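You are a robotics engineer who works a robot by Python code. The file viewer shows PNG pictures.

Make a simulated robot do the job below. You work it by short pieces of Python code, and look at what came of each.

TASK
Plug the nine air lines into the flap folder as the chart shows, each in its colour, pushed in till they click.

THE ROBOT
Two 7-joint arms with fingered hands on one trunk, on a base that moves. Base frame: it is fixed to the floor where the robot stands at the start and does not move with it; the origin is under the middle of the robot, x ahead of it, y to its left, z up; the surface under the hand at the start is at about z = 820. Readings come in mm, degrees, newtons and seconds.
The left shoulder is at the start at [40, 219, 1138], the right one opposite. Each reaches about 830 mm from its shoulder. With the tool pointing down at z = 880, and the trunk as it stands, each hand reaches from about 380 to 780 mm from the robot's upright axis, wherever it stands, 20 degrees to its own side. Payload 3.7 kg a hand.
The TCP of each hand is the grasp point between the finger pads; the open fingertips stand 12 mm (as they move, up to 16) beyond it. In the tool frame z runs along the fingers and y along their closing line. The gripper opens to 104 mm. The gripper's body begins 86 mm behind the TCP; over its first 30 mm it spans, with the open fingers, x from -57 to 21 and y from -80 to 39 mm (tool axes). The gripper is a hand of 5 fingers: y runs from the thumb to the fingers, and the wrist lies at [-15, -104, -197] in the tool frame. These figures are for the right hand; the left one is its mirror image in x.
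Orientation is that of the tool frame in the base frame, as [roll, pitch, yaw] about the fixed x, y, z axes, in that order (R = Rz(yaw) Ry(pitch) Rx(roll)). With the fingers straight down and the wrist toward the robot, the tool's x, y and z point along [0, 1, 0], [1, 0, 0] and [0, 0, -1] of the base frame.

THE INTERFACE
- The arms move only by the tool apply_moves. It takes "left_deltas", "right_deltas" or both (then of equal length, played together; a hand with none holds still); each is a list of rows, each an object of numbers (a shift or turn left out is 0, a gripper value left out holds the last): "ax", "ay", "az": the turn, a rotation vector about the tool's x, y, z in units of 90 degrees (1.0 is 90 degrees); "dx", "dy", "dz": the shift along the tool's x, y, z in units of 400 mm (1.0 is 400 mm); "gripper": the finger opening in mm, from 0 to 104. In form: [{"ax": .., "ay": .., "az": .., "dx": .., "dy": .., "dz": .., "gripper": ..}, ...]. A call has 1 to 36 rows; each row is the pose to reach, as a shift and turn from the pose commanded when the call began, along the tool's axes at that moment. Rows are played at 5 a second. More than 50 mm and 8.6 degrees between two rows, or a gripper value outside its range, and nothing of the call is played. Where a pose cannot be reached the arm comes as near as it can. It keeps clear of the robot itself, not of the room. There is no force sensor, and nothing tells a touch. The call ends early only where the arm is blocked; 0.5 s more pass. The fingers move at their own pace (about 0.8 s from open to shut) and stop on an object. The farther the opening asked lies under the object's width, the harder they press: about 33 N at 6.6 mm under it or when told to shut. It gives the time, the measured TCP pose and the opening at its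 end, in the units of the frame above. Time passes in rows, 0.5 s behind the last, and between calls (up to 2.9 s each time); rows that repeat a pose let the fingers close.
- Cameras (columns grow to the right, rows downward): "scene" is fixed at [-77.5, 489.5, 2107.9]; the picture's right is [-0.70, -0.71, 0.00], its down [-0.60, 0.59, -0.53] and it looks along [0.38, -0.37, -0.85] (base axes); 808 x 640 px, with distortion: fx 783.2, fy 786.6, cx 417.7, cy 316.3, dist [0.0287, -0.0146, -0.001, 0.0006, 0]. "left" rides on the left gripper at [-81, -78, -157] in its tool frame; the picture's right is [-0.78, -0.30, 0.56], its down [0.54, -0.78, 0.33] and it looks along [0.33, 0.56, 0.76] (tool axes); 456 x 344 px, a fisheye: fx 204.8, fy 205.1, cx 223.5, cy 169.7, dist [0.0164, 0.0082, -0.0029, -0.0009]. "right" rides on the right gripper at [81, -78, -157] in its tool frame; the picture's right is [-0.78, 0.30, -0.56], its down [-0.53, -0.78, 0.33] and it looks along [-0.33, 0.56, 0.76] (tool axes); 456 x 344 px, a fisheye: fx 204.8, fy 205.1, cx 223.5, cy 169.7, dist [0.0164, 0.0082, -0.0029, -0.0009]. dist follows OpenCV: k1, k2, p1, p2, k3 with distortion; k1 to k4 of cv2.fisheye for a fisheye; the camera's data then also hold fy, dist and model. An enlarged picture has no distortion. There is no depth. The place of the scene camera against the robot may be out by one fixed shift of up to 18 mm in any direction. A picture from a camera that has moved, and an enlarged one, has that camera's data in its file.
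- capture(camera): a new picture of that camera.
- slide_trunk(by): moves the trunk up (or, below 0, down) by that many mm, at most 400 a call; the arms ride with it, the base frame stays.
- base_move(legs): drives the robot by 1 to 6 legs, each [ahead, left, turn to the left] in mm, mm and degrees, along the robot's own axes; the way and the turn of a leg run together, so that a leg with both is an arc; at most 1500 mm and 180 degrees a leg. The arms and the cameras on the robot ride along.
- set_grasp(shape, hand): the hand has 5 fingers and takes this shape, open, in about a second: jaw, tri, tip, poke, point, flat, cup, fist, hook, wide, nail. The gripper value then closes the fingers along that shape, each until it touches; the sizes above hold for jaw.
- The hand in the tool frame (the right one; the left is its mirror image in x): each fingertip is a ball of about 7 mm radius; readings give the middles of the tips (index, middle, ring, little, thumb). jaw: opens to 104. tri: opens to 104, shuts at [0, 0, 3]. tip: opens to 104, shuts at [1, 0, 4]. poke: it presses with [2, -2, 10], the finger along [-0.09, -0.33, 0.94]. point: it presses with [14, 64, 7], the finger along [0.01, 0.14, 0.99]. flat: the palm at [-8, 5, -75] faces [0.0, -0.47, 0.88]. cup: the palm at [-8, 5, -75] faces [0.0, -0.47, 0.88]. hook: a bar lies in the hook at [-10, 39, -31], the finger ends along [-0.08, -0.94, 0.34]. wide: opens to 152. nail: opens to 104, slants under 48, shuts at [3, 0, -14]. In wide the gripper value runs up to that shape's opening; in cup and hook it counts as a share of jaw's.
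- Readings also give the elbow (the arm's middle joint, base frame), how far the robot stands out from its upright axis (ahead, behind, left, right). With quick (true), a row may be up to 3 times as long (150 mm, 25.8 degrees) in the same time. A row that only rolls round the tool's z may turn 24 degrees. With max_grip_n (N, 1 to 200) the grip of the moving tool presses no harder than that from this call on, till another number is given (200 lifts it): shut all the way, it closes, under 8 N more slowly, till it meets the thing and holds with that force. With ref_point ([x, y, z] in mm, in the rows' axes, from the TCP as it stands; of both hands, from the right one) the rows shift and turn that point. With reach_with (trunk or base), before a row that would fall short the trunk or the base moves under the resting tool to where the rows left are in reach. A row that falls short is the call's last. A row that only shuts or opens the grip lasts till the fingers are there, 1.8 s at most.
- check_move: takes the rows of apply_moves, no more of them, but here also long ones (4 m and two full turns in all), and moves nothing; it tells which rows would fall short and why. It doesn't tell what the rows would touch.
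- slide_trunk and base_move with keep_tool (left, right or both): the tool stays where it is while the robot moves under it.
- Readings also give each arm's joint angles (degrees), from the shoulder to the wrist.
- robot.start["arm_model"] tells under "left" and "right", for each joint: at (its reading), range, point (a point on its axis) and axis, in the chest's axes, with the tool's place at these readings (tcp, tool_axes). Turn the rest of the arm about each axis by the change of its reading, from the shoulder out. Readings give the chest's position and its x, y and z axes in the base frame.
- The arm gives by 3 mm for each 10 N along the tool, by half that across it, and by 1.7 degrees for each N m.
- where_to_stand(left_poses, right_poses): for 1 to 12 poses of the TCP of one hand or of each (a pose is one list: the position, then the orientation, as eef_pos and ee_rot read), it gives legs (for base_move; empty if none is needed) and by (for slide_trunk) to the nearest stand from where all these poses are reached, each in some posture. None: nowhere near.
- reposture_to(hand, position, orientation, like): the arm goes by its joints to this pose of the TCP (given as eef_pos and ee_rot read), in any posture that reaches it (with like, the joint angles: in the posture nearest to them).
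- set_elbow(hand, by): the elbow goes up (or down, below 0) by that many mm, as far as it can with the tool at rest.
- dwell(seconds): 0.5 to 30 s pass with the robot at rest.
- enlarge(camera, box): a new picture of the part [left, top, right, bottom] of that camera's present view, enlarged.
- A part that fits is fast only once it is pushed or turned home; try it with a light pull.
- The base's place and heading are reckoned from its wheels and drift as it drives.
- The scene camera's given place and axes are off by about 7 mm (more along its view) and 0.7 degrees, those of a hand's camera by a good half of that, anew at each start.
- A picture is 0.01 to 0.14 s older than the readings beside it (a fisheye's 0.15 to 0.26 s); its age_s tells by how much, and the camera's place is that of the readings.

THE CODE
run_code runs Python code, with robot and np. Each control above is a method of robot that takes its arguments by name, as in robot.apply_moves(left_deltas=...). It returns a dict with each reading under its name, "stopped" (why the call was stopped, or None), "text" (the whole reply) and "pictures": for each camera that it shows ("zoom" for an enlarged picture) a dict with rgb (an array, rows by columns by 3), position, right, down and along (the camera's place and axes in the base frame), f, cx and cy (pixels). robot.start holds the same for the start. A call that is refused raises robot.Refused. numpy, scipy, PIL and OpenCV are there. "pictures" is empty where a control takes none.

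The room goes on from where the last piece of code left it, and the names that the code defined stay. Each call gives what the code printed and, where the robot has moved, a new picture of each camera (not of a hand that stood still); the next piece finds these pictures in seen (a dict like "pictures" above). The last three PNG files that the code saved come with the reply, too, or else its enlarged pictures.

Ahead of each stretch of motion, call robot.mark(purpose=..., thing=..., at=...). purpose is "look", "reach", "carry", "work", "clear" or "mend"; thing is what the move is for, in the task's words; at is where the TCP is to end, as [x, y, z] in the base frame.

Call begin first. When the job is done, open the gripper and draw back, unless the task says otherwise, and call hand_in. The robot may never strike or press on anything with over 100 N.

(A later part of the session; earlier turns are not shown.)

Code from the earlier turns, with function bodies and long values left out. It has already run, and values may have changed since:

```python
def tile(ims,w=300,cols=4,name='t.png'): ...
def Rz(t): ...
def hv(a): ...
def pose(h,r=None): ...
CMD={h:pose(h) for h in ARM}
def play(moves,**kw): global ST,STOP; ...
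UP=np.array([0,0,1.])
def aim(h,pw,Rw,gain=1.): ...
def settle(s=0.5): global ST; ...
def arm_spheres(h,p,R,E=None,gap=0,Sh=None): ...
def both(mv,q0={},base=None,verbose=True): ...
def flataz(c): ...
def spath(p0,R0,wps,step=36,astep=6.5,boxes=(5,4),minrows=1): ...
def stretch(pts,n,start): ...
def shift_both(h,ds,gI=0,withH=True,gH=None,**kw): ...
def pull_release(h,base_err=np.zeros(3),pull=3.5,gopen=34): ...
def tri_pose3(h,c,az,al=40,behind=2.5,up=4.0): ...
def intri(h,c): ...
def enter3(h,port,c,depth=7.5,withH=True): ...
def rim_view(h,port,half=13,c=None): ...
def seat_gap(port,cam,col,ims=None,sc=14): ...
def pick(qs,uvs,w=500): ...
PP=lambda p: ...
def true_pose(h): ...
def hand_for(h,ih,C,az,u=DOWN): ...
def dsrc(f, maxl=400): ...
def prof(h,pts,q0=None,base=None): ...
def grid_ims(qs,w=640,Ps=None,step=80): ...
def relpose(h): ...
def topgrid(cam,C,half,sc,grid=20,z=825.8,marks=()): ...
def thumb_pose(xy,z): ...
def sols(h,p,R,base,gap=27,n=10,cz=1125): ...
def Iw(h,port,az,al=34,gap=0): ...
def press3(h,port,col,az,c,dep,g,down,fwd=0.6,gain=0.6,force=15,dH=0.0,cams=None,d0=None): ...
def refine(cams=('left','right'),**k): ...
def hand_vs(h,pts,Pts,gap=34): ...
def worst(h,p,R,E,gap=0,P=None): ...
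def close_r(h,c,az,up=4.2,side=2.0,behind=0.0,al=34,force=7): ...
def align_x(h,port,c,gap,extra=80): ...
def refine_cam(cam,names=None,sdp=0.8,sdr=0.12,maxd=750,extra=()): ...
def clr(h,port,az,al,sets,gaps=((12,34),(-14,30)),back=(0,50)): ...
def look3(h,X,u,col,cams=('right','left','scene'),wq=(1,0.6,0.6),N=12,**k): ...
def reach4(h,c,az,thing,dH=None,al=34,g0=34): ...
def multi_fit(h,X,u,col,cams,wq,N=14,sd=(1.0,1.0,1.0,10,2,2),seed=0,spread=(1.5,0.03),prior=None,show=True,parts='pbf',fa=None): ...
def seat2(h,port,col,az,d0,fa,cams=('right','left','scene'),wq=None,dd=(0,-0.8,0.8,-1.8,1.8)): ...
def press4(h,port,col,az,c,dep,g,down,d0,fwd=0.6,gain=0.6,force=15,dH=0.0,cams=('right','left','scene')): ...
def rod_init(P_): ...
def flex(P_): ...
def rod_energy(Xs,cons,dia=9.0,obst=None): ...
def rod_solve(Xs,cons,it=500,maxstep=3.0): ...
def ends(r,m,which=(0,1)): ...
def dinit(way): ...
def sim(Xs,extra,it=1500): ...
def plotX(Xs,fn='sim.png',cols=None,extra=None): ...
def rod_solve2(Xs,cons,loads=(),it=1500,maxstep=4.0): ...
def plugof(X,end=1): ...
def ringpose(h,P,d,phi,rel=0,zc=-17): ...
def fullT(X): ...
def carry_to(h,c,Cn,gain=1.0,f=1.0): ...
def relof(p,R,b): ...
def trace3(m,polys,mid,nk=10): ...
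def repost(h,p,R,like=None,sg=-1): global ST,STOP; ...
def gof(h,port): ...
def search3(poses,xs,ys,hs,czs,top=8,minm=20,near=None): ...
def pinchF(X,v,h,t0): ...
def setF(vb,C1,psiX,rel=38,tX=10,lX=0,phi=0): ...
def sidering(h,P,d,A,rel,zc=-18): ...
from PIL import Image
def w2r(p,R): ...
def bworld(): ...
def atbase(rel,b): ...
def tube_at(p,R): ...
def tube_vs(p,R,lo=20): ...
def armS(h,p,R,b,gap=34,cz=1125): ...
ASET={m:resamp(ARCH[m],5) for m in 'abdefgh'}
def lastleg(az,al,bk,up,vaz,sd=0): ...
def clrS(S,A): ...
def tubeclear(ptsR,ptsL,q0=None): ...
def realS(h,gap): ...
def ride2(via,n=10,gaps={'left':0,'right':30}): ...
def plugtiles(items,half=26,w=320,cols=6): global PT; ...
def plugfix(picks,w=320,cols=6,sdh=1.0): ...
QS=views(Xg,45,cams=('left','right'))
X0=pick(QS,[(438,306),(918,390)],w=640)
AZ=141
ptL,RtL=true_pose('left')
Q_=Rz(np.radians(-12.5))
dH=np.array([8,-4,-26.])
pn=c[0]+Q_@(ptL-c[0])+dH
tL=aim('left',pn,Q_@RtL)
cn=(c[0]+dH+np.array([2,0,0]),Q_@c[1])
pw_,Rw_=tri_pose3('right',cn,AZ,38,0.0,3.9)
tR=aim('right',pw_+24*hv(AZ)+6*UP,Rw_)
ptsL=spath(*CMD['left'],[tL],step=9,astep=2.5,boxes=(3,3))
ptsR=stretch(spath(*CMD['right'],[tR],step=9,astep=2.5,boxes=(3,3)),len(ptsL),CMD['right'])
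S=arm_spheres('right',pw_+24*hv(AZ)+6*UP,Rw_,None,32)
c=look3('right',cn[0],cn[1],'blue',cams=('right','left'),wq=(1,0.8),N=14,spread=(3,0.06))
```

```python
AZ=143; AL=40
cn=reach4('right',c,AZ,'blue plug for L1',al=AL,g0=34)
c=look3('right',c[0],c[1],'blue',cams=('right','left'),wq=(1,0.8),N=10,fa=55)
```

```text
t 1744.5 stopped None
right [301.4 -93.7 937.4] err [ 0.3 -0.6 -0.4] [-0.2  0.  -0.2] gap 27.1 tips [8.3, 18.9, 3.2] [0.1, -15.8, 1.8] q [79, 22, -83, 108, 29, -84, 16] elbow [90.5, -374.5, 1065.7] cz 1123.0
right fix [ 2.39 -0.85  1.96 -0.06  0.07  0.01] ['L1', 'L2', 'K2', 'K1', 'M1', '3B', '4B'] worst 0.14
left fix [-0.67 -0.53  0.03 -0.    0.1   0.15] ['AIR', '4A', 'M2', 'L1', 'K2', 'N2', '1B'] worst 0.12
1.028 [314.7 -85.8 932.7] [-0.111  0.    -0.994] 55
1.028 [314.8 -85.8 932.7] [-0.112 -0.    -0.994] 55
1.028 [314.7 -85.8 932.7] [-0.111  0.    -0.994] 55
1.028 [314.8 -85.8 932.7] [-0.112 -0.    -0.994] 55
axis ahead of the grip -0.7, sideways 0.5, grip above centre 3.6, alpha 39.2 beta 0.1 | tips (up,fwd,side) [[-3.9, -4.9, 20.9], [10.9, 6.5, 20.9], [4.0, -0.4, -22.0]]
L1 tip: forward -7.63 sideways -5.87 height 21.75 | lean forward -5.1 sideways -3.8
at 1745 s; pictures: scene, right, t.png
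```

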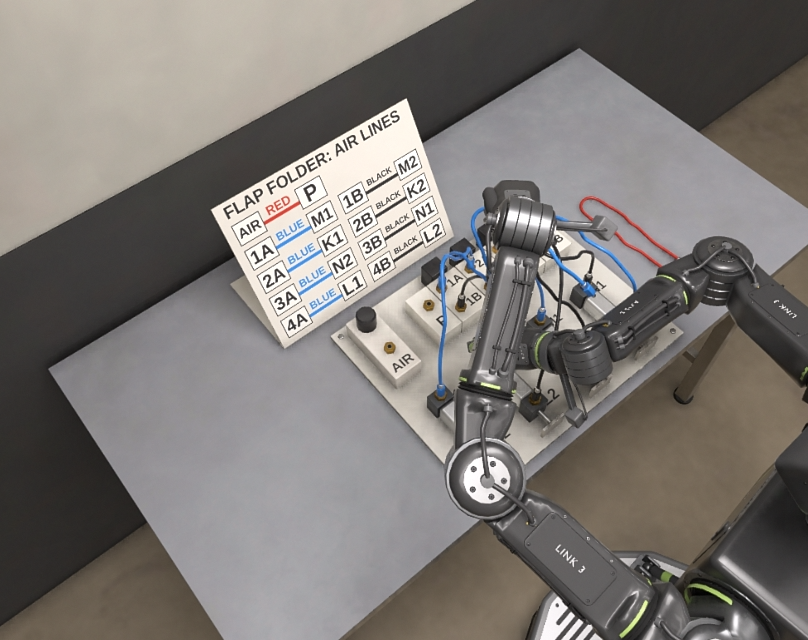

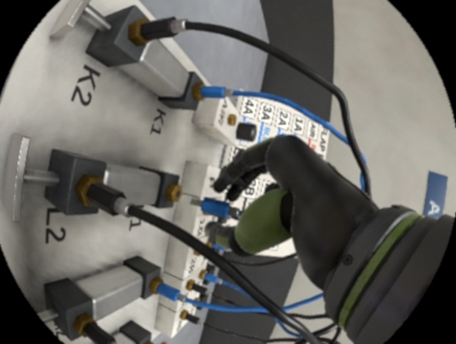

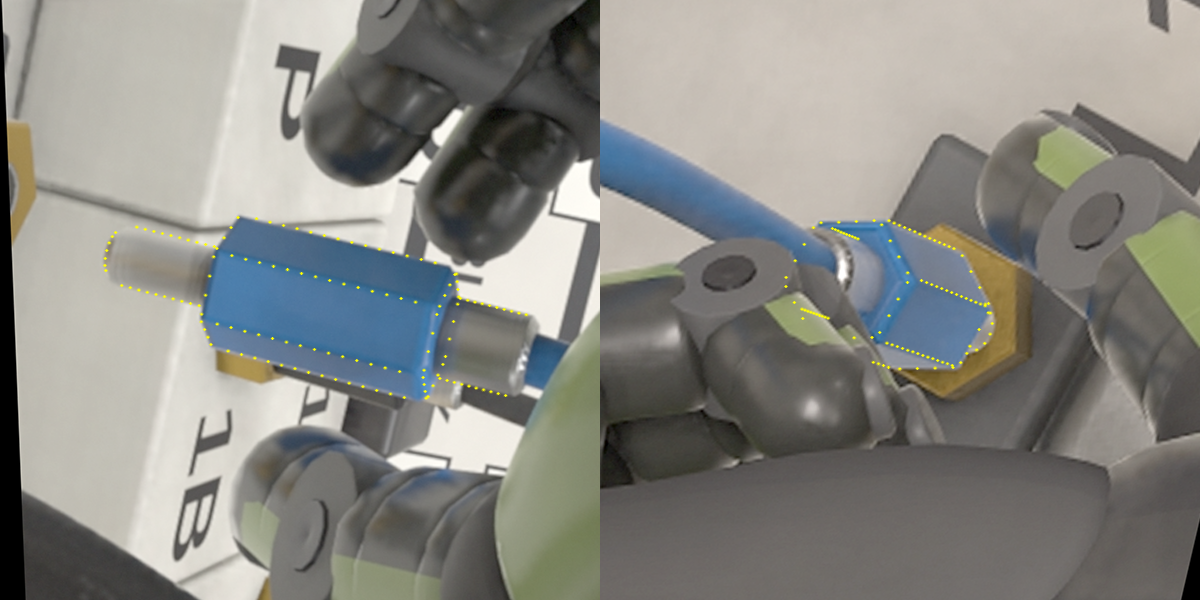

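```python
close_r('right',c,AZ,up=4.4,side=1.2,behind=-0.3,al=AL,force=8)
c=look3('right',c[0],c[1],'blue',cams=('right','left'),wq=(1,0.6),N=12,fa=53)
```

```text
last shift [0.8 1.6 0.8]
t 1746.9 stopped None
right [301.6 -91.3 937.9] err [-0.3  0.2 -0.6] [-0.2  0.  -0.2] gap 8.7 tips [8.6, 8.9, 3.8] [0.0, -13.0, 2.7] q [79, 21, -83, 107, 29, -84, 15] elbow [91.8, -371.2, 1067.6] cz 1123.0
right fix [-0.29 -0.84  0.05  0.06  0.    0.  ] ['L1', 'L2', 'K2', 'M2', 'K1', 'M1', '3B'] worst 0.32
left fix [-0.59 -0.52  0.1  -0.01  0.12  0.14] ['AIR', '4A', 'M2', 'K2', 'N2', '1B', '4B'] worst 0.1
0.932 [316.  -86.1 932.3] [-0.094 -0.048 -0.994] 60
0.932 [316.  -86.1 932.3] [-0.095 -0.048 -0.994] 60
0.932 [316.  -86.1 932.3] [-0.095 -0.048 -0.994] 60
0.932 [316.  -86.1 932.3] [-0.095 -0.048 -0.994] 60
axis ahead of the grip 0.4, sideways -0.2, grip above centre 4.5, alpha 41.6 beta -1.6 | tips (up,fwd,side) [[-1.8, -6.7, 9.6], [11.0, 4.7, 11.2], [4.7, -1.8, -12.5]]
L1 tip: forward -5.33 sideways -6.10 height 21.34 | lean forward -2.7 sideways -5.5
at 1747 s; pictures: scene, right, t.png
```

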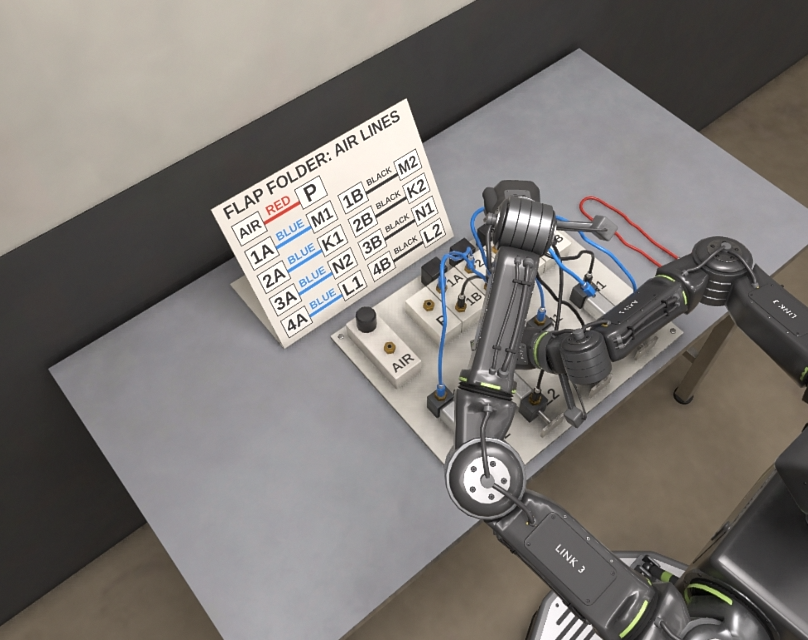

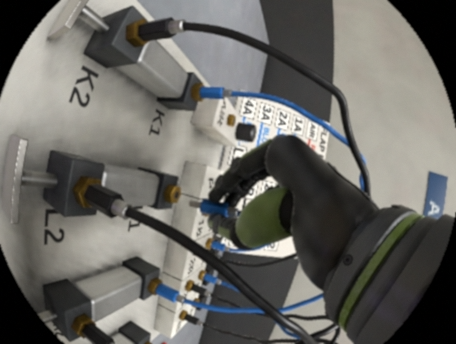

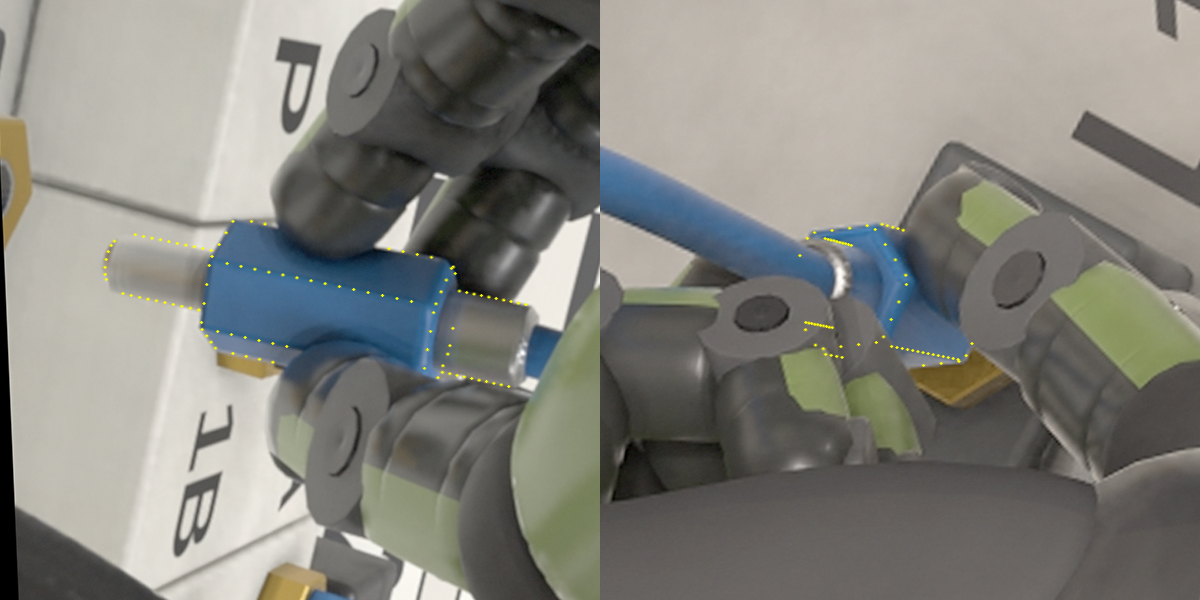

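```python
cn=align_x('right','L1',c,3.5,extra=60)
c=look3('right',cn[0],cn[1],'blue',cams=('right','left'),wq=(1,0.6),N=12,fa=0)
dsrc(rim_view)
```

```text
t 1748.7 stopped None
right [308.2 -90.1 919.8] err [ 1.6  1.4 -1. ] [-0.1  0.   0.2] gap 8.3 tips [8.6, 8.9, 3.8] [0.0, -13.0, 2.7] q [75, 23, -86, 109, 19, -80, 20] elbow [86.0, -384.5, 1046.1] cz 1123.0
left [ 316.3 -127.6 1165.4] err [-0.5  2.3 -0.1] [-0.  -0.1  0.2] gap 0.0 tips [-5.4, -12.8, -3.4] [6.9, 10.1, -2.7] q [106, 11, -70, 69, 86, -72, 14] elbow [100.8, 204.8, 1215.9] cz 1123.0
right fix [ 0.53 -1.08  1.95  0.04  0.13 -0.04] ['L1', 'L2', 'K2', 'K1', 'M1', '2B', '3B'] worst 0.19
left fix [-1.06  0.88 -0.59  0.01  0.06  0.1 ] ['AIR', '4A', 'K1', 'N2', '1B', '2B', 'N1'] worst 0.15
0.851 [323.1 -84.  913.9] [ 0.017 -0.004 -1.   ] 3
0.851 [323.1 -84.  913.9] [ 0.017 -0.004 -1.   ] 3
0.851 [323.1 -84.  913.9] [ 0.017 -0.004 -1.   ] 3
0.851 [323.1 -84.  913.9] [ 0.017 -0.004 -1.   ] 3
axis ahead of the grip 0.1, sideways -0.4, grip above centre 4.3, alpha 42.5 beta -1.2 | tips (up,fwd,side) [[-2.0, -6.6, 9.7], [10.6, 5.0, 11.4], [4.6, -1.6, -12.3]]
L1 tip: forward 0.78 sideways 2.62 height 2.76 | lean forward 0.9 sideways 0.4
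rim_view (h, port, half=13, c=None)
  portpos port BOARD ()/2 ->K; zoomw ('h', 'K') UP 3 * + half cap h ()/1 ()/4 1 [] ->q; 800 q 'rgb' [] .shape 1 [] / ->k; cv2 .resize 255 q 'rgb' [] 255.0 / 0.7 ** * .astype np .uint8 ()/1 None ('k', 'k') cv2 .INTER_CUBIC ('fx', 'fy', 'interpolation') ()/5 ->im;
  ((3.75, (0, 255, 0)),) get_iter for_iter unpack_sequenc ->('r_', 'col_');
  range 0 360 15 ()/3 get_iter for_iter ->a; cv2 .circle im tuple proj ('q', 'K') r_ hv a ()/1 * + ()/2 0 [] 0.5 + k * .astype int ()/1 ()/1 2 col_ -1 ()/5 jump_backward end_for jump_backward
  end_for
  im RET
at 1749 s; pictures: scene, right, left, t.png
```

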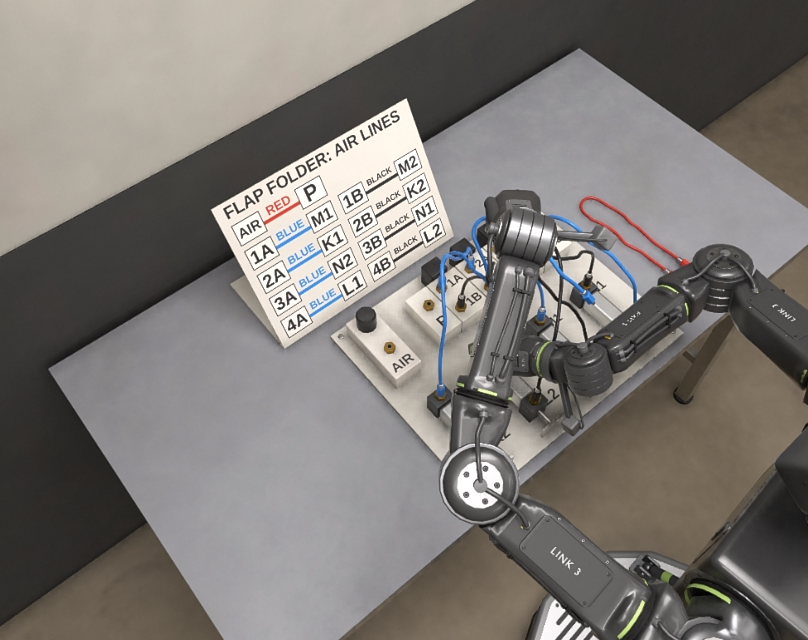

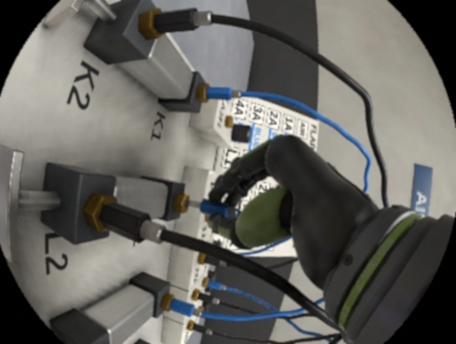

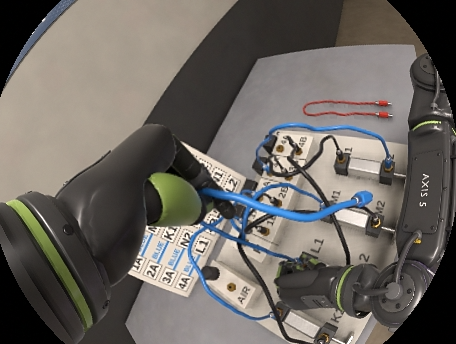

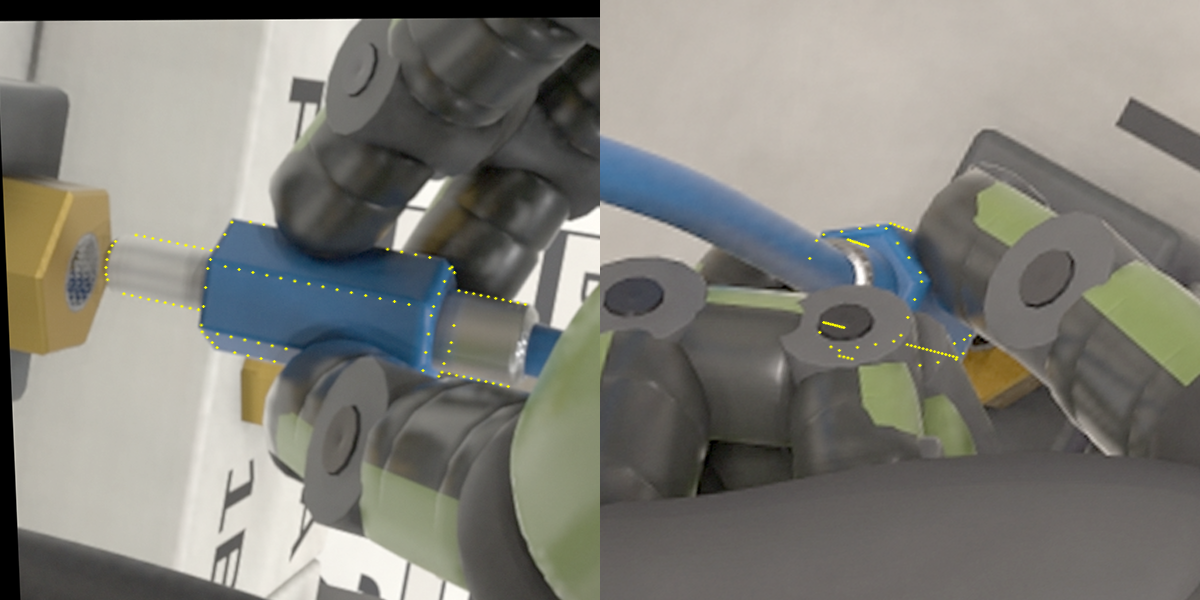

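```python
im=rim_view('right','L1'); Image.fromarray(im).save('r.png'); print(pose('right')[0]-CMD['right'][0])
```

```text
[ 1.68511788  1.22048216 -0.65374638]
at 1749 s; pictures: r.png
```

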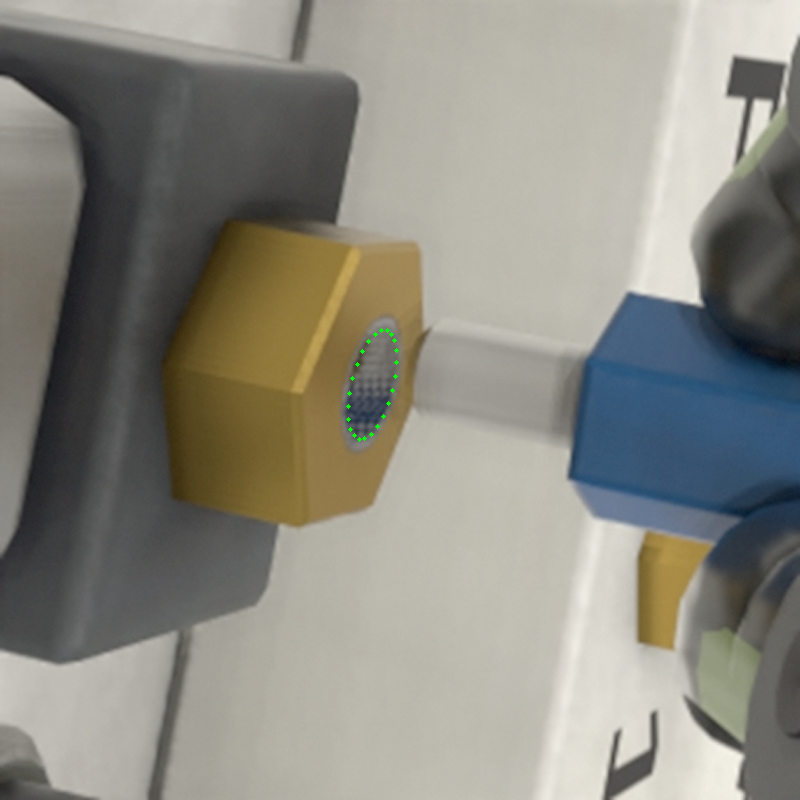

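```python
e=c[0]+27*c[1]-PP('L1'); d=np.array([-e[0],-e[1],-0.4])
robot.mark(purpose='carry',thing='blue plug into L1',at=(CMD['right'][0]+d).tolist())
shift_both('right',[d*0.5,d],None,True); settle(0.5)
c=look3('right',c[0]+d,c[1],'blue',cams=('right','left'),wq=(1,0.6),N=8,fa=3); print(pose('right')[0]-CMD['right'][0])
```

```text
t 1750.1 stopped None
right [305.2 -91.7 919.5] err [ 0.8  1.4 -0.9] [-0.1 -0.   0.1] gap 8.3 tips [8.6, 8.9, 3.8] [0.0, -13.0, 2.7] q [75, 23, -86, 110, 19, -81, 20] elbow [84.0, -384.2, 1048.9] cz 1123.0
left [ 313.5 -131.  1167.1] err [-1.1  0.5  2. ] [ 0.1 -0.2  0.2] gap 0.0 tips [-5.4, -12.8, -3.4] [6.9, 10.1, -2.7] q [106, 11, -70, 70, 86, -72, 15] elbow [97.0, 203.8, 1215.6] cz 1123.0
right fix [ 0.35  0.21  1.29 -0.06  0.04  0.07] ['L2', 'K2', 'L1', 'K1', 'M1', '2B', '3B'] worst 0.23
left fix [-1.83 -0.45  0.6  -0.13  0.03  0.08] ['AIR', '4A', 'K1', 'N2', '1B', 'N1', '4B'] worst 0.19
0.867 [319.7 -85.3 913.6] [ 0.009 -0.002 -1.   ] 2
0.851 [319.7 -85.3 913.6] [ 0.01  0.   -1.  ] 60
0.85 [319.7 -85.3 913.6] [ 0.009 -0.    -1.   ] 0
0.847 [319.7 -85.3 913.6] [ 0.011 -0.003 -1.   ] 2
axis ahead of the grip 0.2, sideways -0.4, grip above centre 4.3, alpha 42.1 beta -1.3 | tips (up,fwd,side) [[-2.0, -6.6, 9.8], [10.7, 5.0, 11.4], [4.6, -1.6, -12.3]]
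L1 tip: forward -1.36 sideways -0.64 height 2.48 | lean forward 0.5 sideways 0.2
[ 0.70330012  1.41679795 -0.85374638]
at 1751 s; pictures: scene, right, t.png
```

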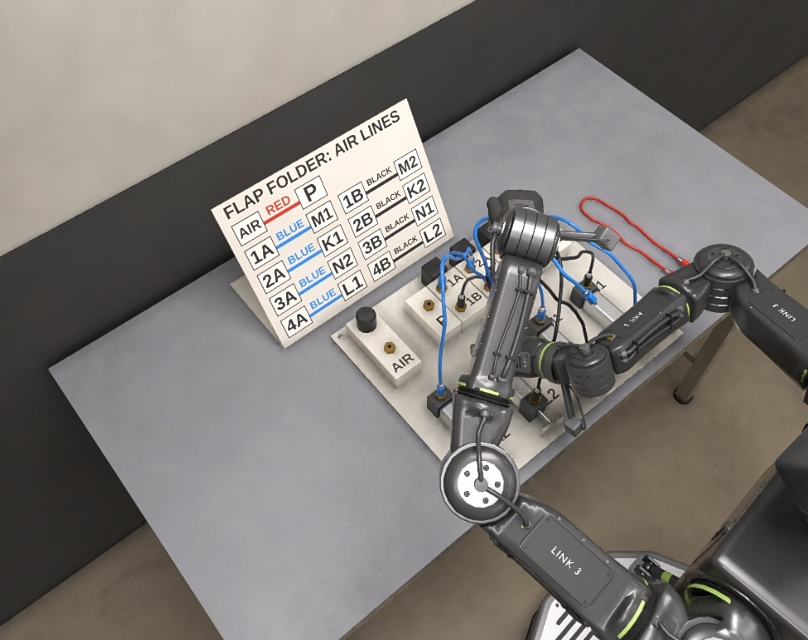

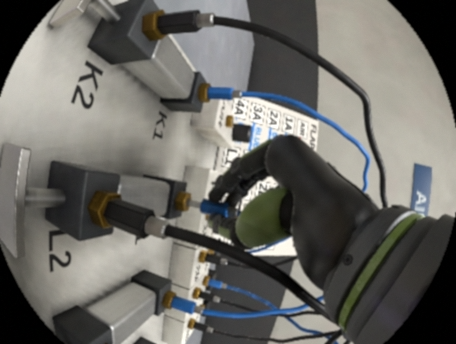

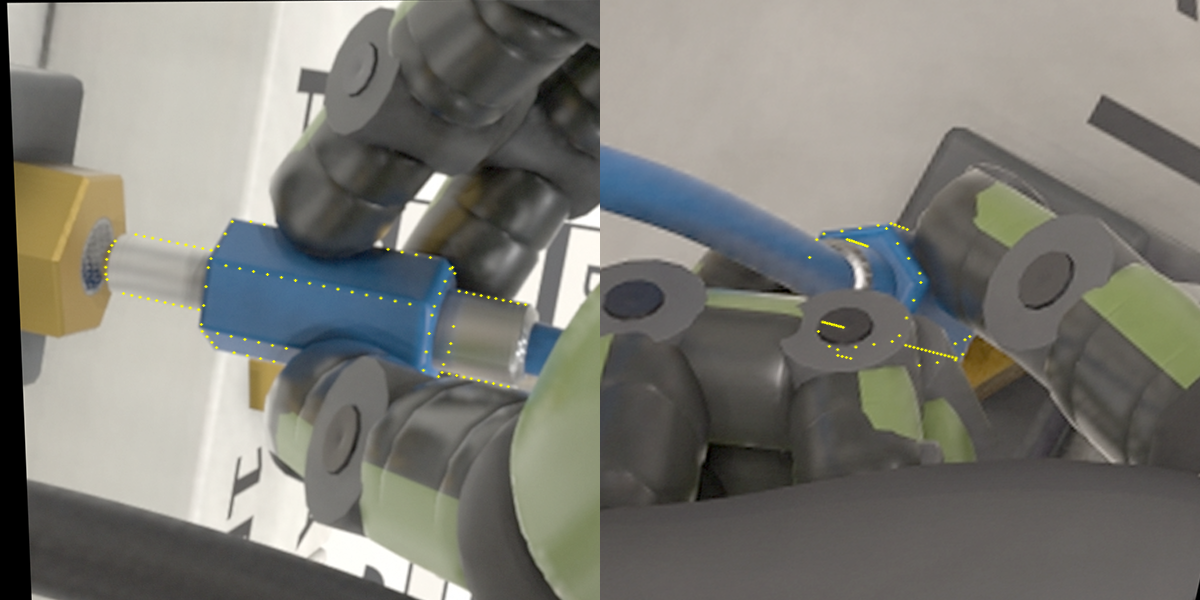

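```python
c=(c[0]+0.35*(-hv(AZ)),)+tuple(c[1:])
BE=pose('right')[0]-CMD['right'][0]
enter3('right','L1',c,depth=8.5)
dsrc(seat2); dsrc(press4)
out=seat2('right','L1','blue',AZ,6.5,2,cams=('right','left'),dd=(0,-1,1,-2,2,-3)); print(out if out is None else [type(o) for o in out])
```

```text
t 1751.9 stopped None
right [307.4 -90.5 910.2] err [1.5 2.8 0.8] [-0.3 -0.1  0.1] gap 8.3 tips [8.6, 8.9, 3.8] [-0.8, -13.1, 2.9] q [75, 23, -87, 109, 18, -80, 21] elbow [83.0, -383.4, 1048.1] cz 1121.8
left [ 314.4 -131.  1155.5] err [-1.7  0.6  1.3] [ 0.1 -0.2  0.2] gap 0.0 tips [-5.0, -12.7, -3.8] [6.9, 10.1, -2.7] q [104, 11, -70, 71, 85, -72, 15] elbow [96.7, 204.0, 1206.9] cz 1121.8
seat2 (h, port, col, az, d0, fa, cams=('right', 'left', 'scene'), wq=None, dd=(0, -0.8, 0.8, -1.8, 1.8))
  refine cams ()/1 PP port ()/1 ->K; wq copy to_bool pop_jump_if_tr 1 l1 0.6 l1 len cams ()/1 1 - * + ->wq;
  K d0 t2 <code> make_function set_function_a ->pr_;
  cams get_iter cm swap l0 swap get_iter for_iter ->cm; zoomw cm K UP 27 d0 - * + 34 cap cm ()/1 ()/4 1 [] list_append jump_backward end_for ->qs; ->cm; zip ('wq', 'qs') ()/2 get_iter w q swap l0 swap get_iter for_iter unpack_sequenc ->('w', 'q'); q pop_jump_if_no jump_backward w list_append jump_backward end_for ->wq; ->w; ->q; qs get_iter q swap l0 swap get_iter for_iter ->('q', 'q'); pop_jump_if_no jump_backward q list_append jump_backward end_for ->qs; ->q; l0 ->res;
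  enumerate dd get_iter d df swap l0 swap get_iter for_iter ->d; (0, -7, 7) get_iter get_iter for_iter ->df; d df t2 list_append jump_backward end_for jump_backward end_for swap ->df; ->d; ()/1 get_iter for_iter unpack_sequenc ->i; unpack_sequenc ->d; ->df;
  K UP 27 d0 - d - * + ->Xi; min range 0 60 1 ()/3 Xi df fa t3 <code> make_function set_function_a ('key',) ()/2 ->ro;
  res .append cem_plug qs Xi t1 tuple frame DOWN np .radians ro ()/1 (1, 0, 0) ()/3 ()/1 + ('h', 'col') i (0.7, 0.5, 0.5, 4, 1.5, 1.5) ('wq', 'pr_') 300 False d0 6 bool(<) pop_jump_if_fa 'pbf' jump_forward 'bf' ('seed', 'sd', 'wq', 'prior', 'N', 'coarse', 'parts') ()/11 ()/1 jump_backward
  end_for
  res .sort <code> make_function ('key',) ()/1 res 0 [] unpack_sequenc ->c; ->s; ->_; hv az ()/1 neg ->D; np .cross UP D ()/2 ->S; c 0 [] 27 c 1 [] * + K - 2 [] neg ->dep;
  true_pose h ()/1 unpack_sequenc ->pt; ->Rt; pt Rt TRIM h [] @ + K - ->g;
  print '%s depth %.1f lean fwd %.1f side %.1f flat %.0f score %.2f | grip fwd %.1f side %.1f up %.1f' port dep np .degrees c 1 [] D @ ()/1 np .degrees c 1 [] S @ ()/1 flataz c ()/1 s g D @ g S @ g 2 [] t9 % 'alt' res 1 6 binary_slice get_iter r swap l0 swap get_iter for_iter ->r; round r 1 [] 2 ()/2 round r 0 [] 0 [] 27 r 0 [] 1 [] * + K - 2 [] neg 1 ()/2 t2 list_append jump_backward end_for swap ->r; ()/3
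  tile show_fit qs c h 600 ('w',) ()/4 600 len qs ()/1 ()/3 print 'lag' pose h ()/1 0 [] CMD h [] 0 [] - BE - .round 1 ()/1 ()/2 intri h c ()/2 c dep g t3 RET
  swap
  swap ->cm; reraise
  swap
  swap ->q; ->w; reraise
  swap
  swap ->q; reraise
  swap
  swap ->df; ->d; reraise
  swap
  swap ->r; reraise
press4 (h, port, col, az, c, dep, g, down, d0, fwd=0.6, gain=0.6, force=15, dH=0.0, cams=('right', 'left', 'scene'))
  max 2 int np .ceil abs down ()/1 3 / ()/1 ()/1 1 + ()/2 ->rows; nudge ('h', 'c') ('g', 'dep') ('gain', 'down') rows ('rows',) ()/7 ->pts; epT EPOCH ()/1 unpack_sequenc ->Re; ->_;
  enumerate pts ()/1 get_iter i p R swap l0 swap get_iter for_iter unpack_sequenc ->i; unpack_sequenc ->p; ->R; p Re .T hv az ()/1 neg @ fwd * i 1 + * len pts ()/1 / + R t2 list_append jump_backward end_for ->pts; ->p; ->i; ->R;
  robot .mark 'work' 'press the plug home in ' port + pts -1 [] 0 [] .tolist ()/0 ('purpose', 'thing', 'at') ()/3 ('h', 'pts') 0 t2 m1 ->mv;
  dH to_bool pop_jump_if_fa
  OTHER h [] ->Hh; range len pts ()/1 ()/1 get_iter i swap l0 swap get_iter for_iter ->i; CMD Hh [] 0 [] UP dH * i 1 + * len pts ()/1 / - CMD Hh [] 1 [] t2 list_append jump_backward end_for swap ->i; None t2 mv Hh store_subscr
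  play mv force ('max_grip_n',) ()/2 settle 0.5 ()/1
  seat2 ('h', 'port') ('col', 'az') d0 flataz c ()/1 cams ()/7 RET
  swap
  swap ->R; ->p; ->i; reraise
  swap
  swap ->i; reraise
right fix [ 1.08 -0.93  3.3   0.06  0.14  0.04] ['L2', 'K2', 'L1', 'K1', 'M1', '2B', 'AIR'] worst 0.24
left fix [-0.45 -1.45  1.96 -0.05  0.02  0.02] ['AIR', '4A', 'M2', 'K1', 'N2', '1B', '2B'] worst 0.17
L1 depth 4.0 lean fwd -0.2 side 0.4 flat 4 score 0.98 | grip fwd -0.1 side 0.4 up 26.5 alt [(0.98, np.float64(4.0)), (0.98, np.float64(4.0)), (0.98, np.float64(4.0)), (0.98, np.float64(4.0)), (0.98, np.float64(4.0))]
lag [0.8 1.4 1.7]
axis ahead of the grip 0.2, sideways -0.5, grip above centre 3.6, alpha 41.3 beta -1.3 | tips (up,fwd,side) [[-2.8, -6.5, 9.8], [10.0, 4.9, 11.4], [4.4, -1.0, -12.4]]
[<class 'tuple'>, <class 'numpy.float64'>, <class 'numpy.ndarray'>]
at 1752 s; pictures: scene, right, left, t.png
```

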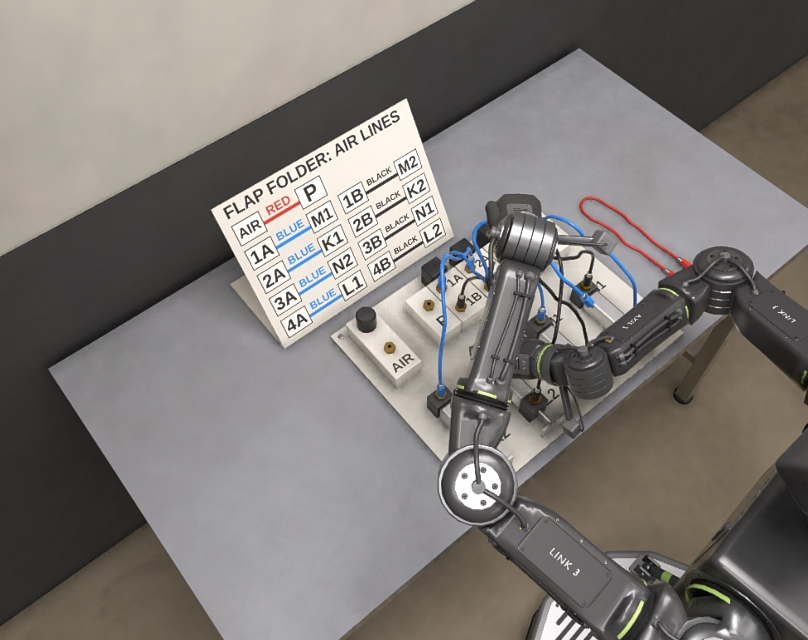

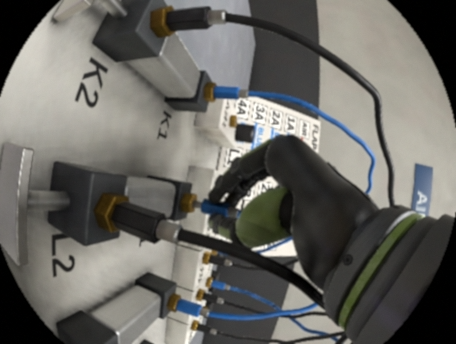

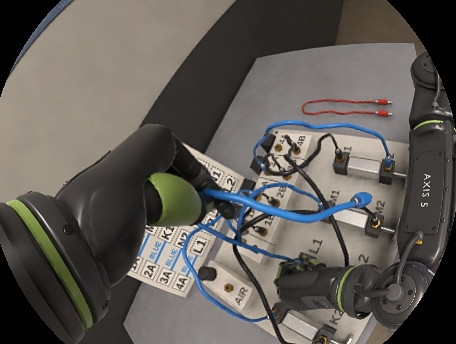

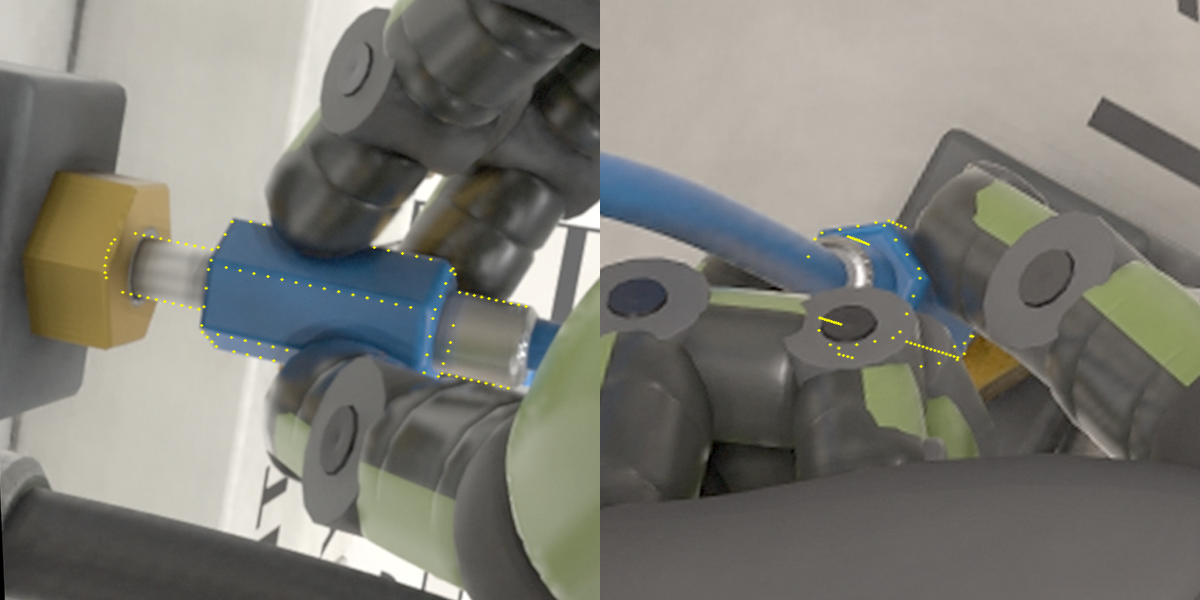

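```python
c,dep,g=out
c,dep,g=press4('right','L1','blue',AZ,c,dep,g,down=9.5,d0=9.5,fwd=1.6,force=20,dH=5,cams=('right','left'))
```

```text
nudge [0.  0.1 0. ] down 9.5
t 1754.0 stopped None
right [307.  -91.1 905.1] err [-0.2  3.1  5.2] [-0.  -0.6  0.3] gap 6.6 tips [8.2, 7.4, 3.1] [-0.5, -12.3, 2.1] q [74, 23, -87, 108, 16, -79, 21] elbow [81.8, -384.7, 1041.3] cz 1122.9
left [ 314.4 -130.6 1150.4] err [-1.7  1.   1.2] [ 0.1 -0.2  0.2] gap 0.0 tips [-3.6, -10.9, -2.5] [6.7, 8.5, -0.3] q [104, 11, -70, 71, 84, -71, 15] elbow [98.6, 205.3, 1206.2] cz 1122.9
right fix [ 0.93  0.19  1.58 -0.08  0.1   0.04] ['L2', 'K2', 'K1', 'M1', '2B', 'AIR'] worst 0.14
left fix [-1.34  0.16  0.41  0.04  0.07  0.11] ['AIR', '4A', 'M2', 'K1', 'N2', '1B', '2B'] worst 0.24
L1 depth 9.7 lean fwd -0.5 side -3.0 flat 8 score 0.90 | grip fwd 0.2 side 1.9 up 20.2 alt [(0.9, np.float64(9.7)), (0.9, np.float64(9.7)), (0.9, np.float64(9.7)), (0.9, np.float64(9.7)), (0.9, np.float64(9.7))]
lag [-0.9  1.5  6.1]
axis ahead of the grip 0.1, sideways -0.5, grip above centre 3.0, alpha 40.8 beta -5.1 | tips (up,fwd,side) [[-2.2, -6.6, 8.7], [10.2, 2.5, 9.7], [2.3, -2.4, -11.0]]
at 1755 s; pictures: scene, right, left, t.png
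```

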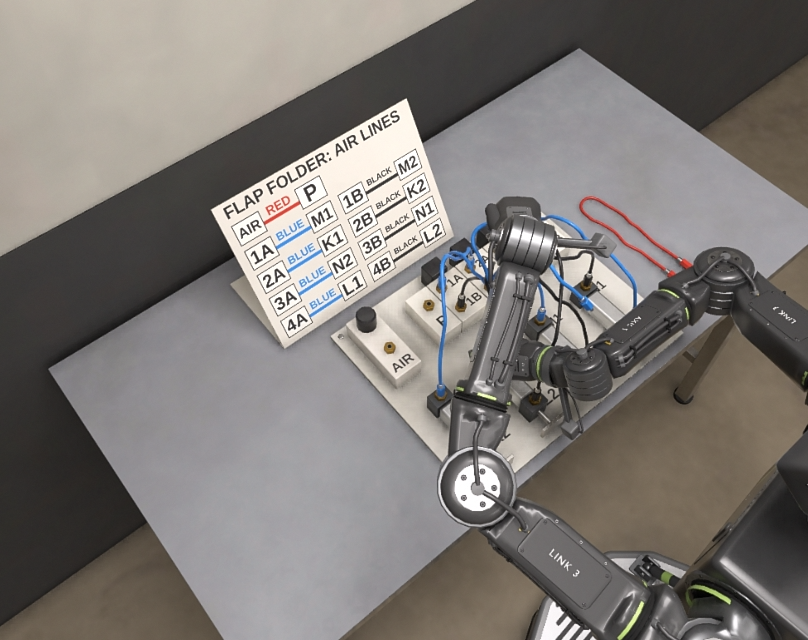

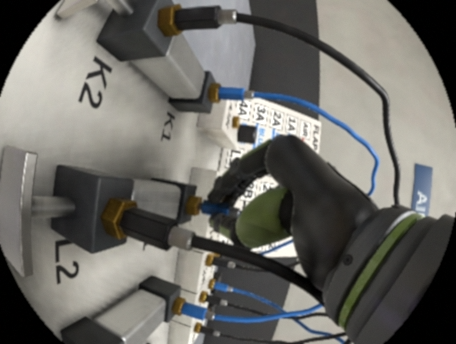

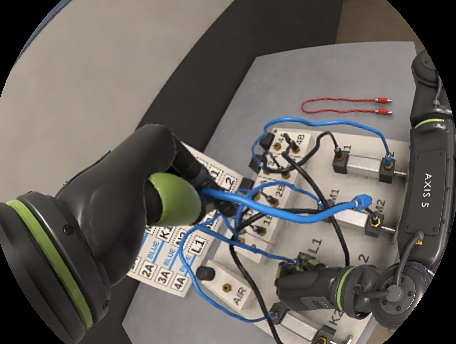

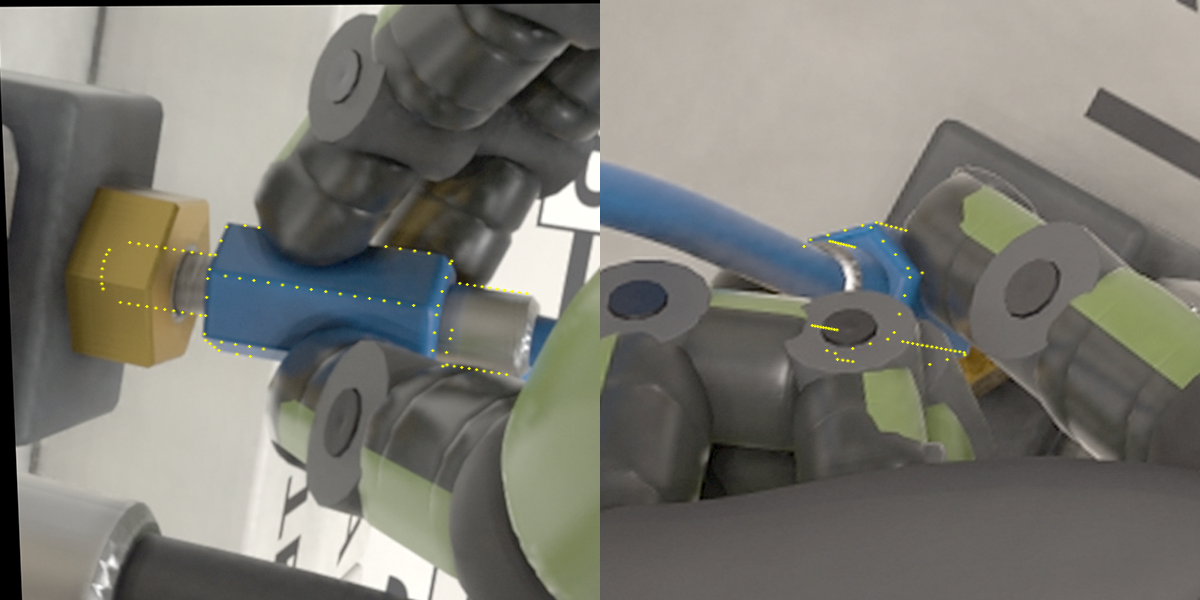

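```python
c,dep,g=press4('right','L1','blue',AZ,c,dep,g,down=8,d0=14.2,fwd=1.0,gain=1.0,force=23,dH=4,cams=('right','left'))
```

```text
nudge [-1.  -0.9  0. ] down 8
t 1755.8 stopped None
right [306.2 -92.  901.1] err [-0.8  3.7  9.2] [ 0.1 -0.7  0.3] gap 6.3 tips [9.2, 8.1, 3.6] [0.8, -11.9, 2.2] q [74, 23, -88, 108, 16, -78, 22] elbow [79.9, -386.1, 1039.4] cz 1122.8
left [ 315.1 -129.2 1145.9] err [-1.   2.4  0.7] [-0.  -0.3  0.2] gap 0.0 tips [-3.6, -10.9, -2.5] [7.2, 9.2, -1.0] q [103, 12, -71, 72, 84, -71, 15] elbow [100.3, 204.4, 1200.7] cz 1122.8
right fix [ 1.2   0.11  0.85 -0.06  0.06  0.02] ['L2', 'K2', 'L1', 'K1', 'M1', '2B', 'AIR'] worst 0.25
left fix [-0.64 -1.34 -0.02 -0.1   0.06  0.13] ['AIR', '4A', 'K1', 'N2', '1B', '3B', '4B'] worst 0.17
L1 depth 14.5 lean fwd -0.4 side -0.6 flat 4 score 0.84 | grip fwd 0.1 side 1.0 up 15.1 alt [(0.84, np.float64(14.5)), (0.84, np.float64(14.5)), (0.84, np.float64(14.5)), (0.84, np.float64(14.5)), (0.84, np.float64(14.5))]
lag [-1.5  2.3 10.1]
axis ahead of the grip 0.1, sideways -0.6, grip above centre 2.7, alpha 40.8 beta -2.7 | tips (up,fwd,side) [[-3.9, -6.9, 9.3], [9.8, 3.6, 10.6], [2.4, -2.4, -11.0]]
at 1757 s; pictures: scene, right, left, t.png
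```

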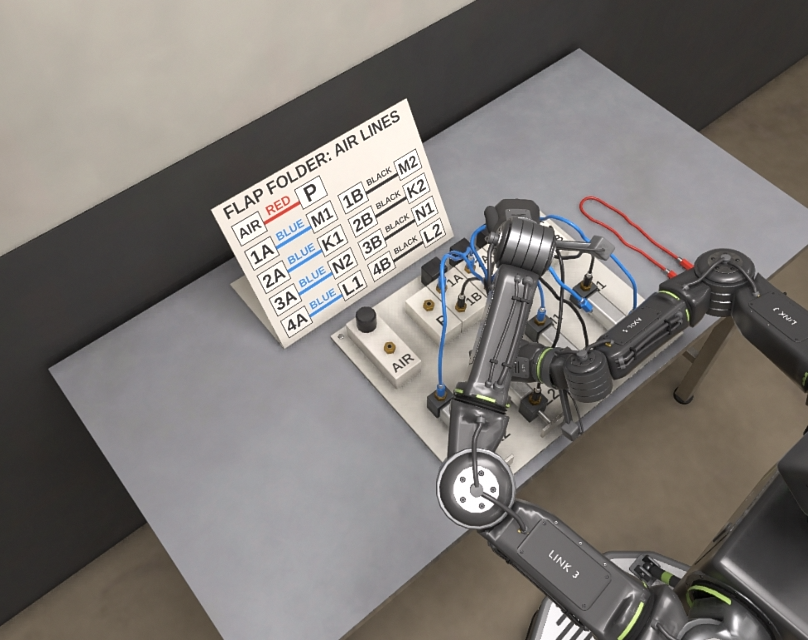

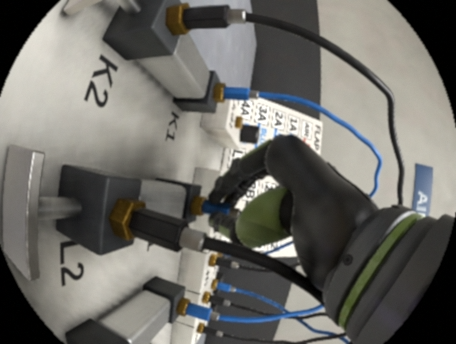

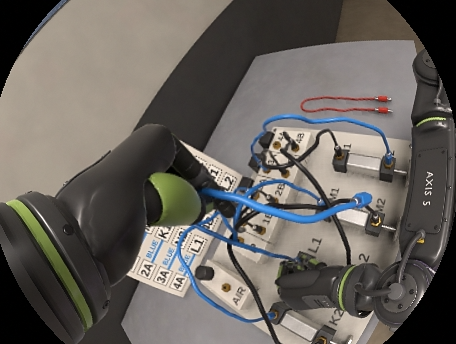

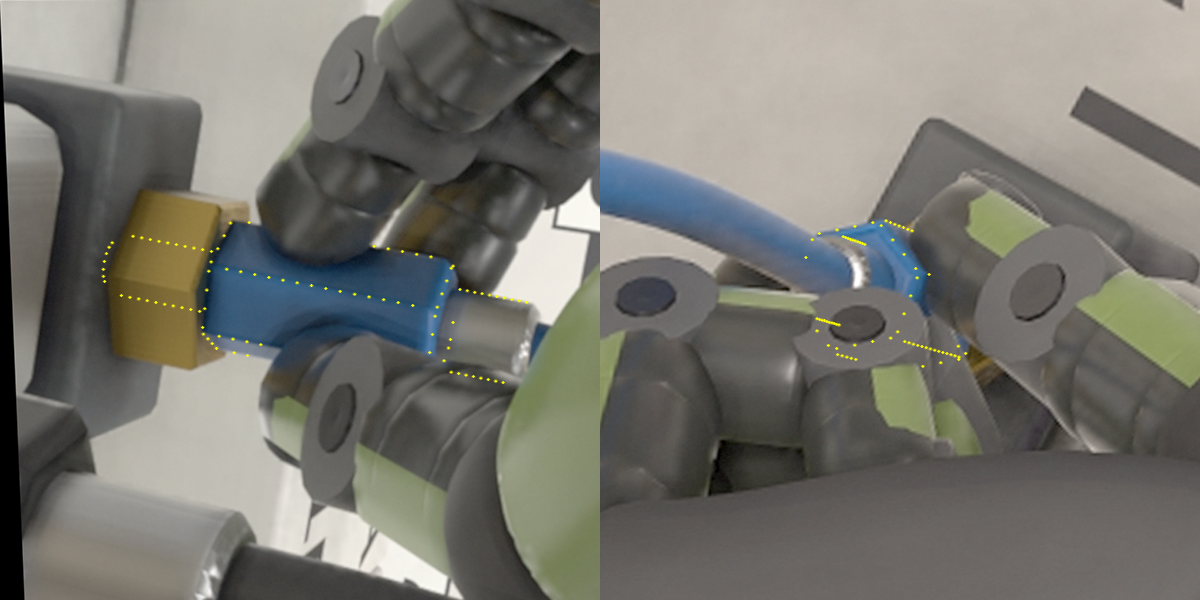

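```python
dsrc(pull_release)
pull_release('right',BE)
ims=[]; seat_gap('L1','right','blue',ims); seat_gap('K1','right','blue',ims); seat_gap('K2','right','black',ims); seat_gap('L2','right','black',ims); tile(ims,400,4,'s.png')
```

```text
pull_release (h, base_err=array([0., 0., 0.]), pull=3.5, gopen=34)
  CMD h [] unpack_sequenc ->('pc', 'Rc'); pose h ()/1 0 [] base_err - ->pn;
  robot .mark 'work' 'light pull on the plug' pn UP pull * + .tolist ()/0 ('purpose', 'thing', 'at') ()/3
  play h 0.5 ('pc', 'pn') + * Rc t2 ('pn', 'Rc') t2 pn UP pull * + Rc t2 pn UP pull * + Rc t2 pn UP 1 * + Rc t2 pn UP 2 * + Rc t2 l6 None None None None 24 gopen l6 t2 m1 ()/1 RETNone
t 1758.8 stopped None
right [304.2 -92.6 902.3] err [-1.3  0.8 -1.7] [-0.3  0.   0.1] gap 35.2 tips [8.9, 23.9, 4.8] [1.3, -25.0, 2.4] q [74, 23, -87, 109, 17, -80, 21] elbow [83.2, -383.9, 1039.3] cz 1122.4
L1 right gap 4.69 edge 3.4
K1 right gap 4.76 edge 8.9
K2 right gap 4.43 edge 9.7
L2 right gap 4.88 edge 7.8
at 1759 s; pictures: scene, right, s.png
```

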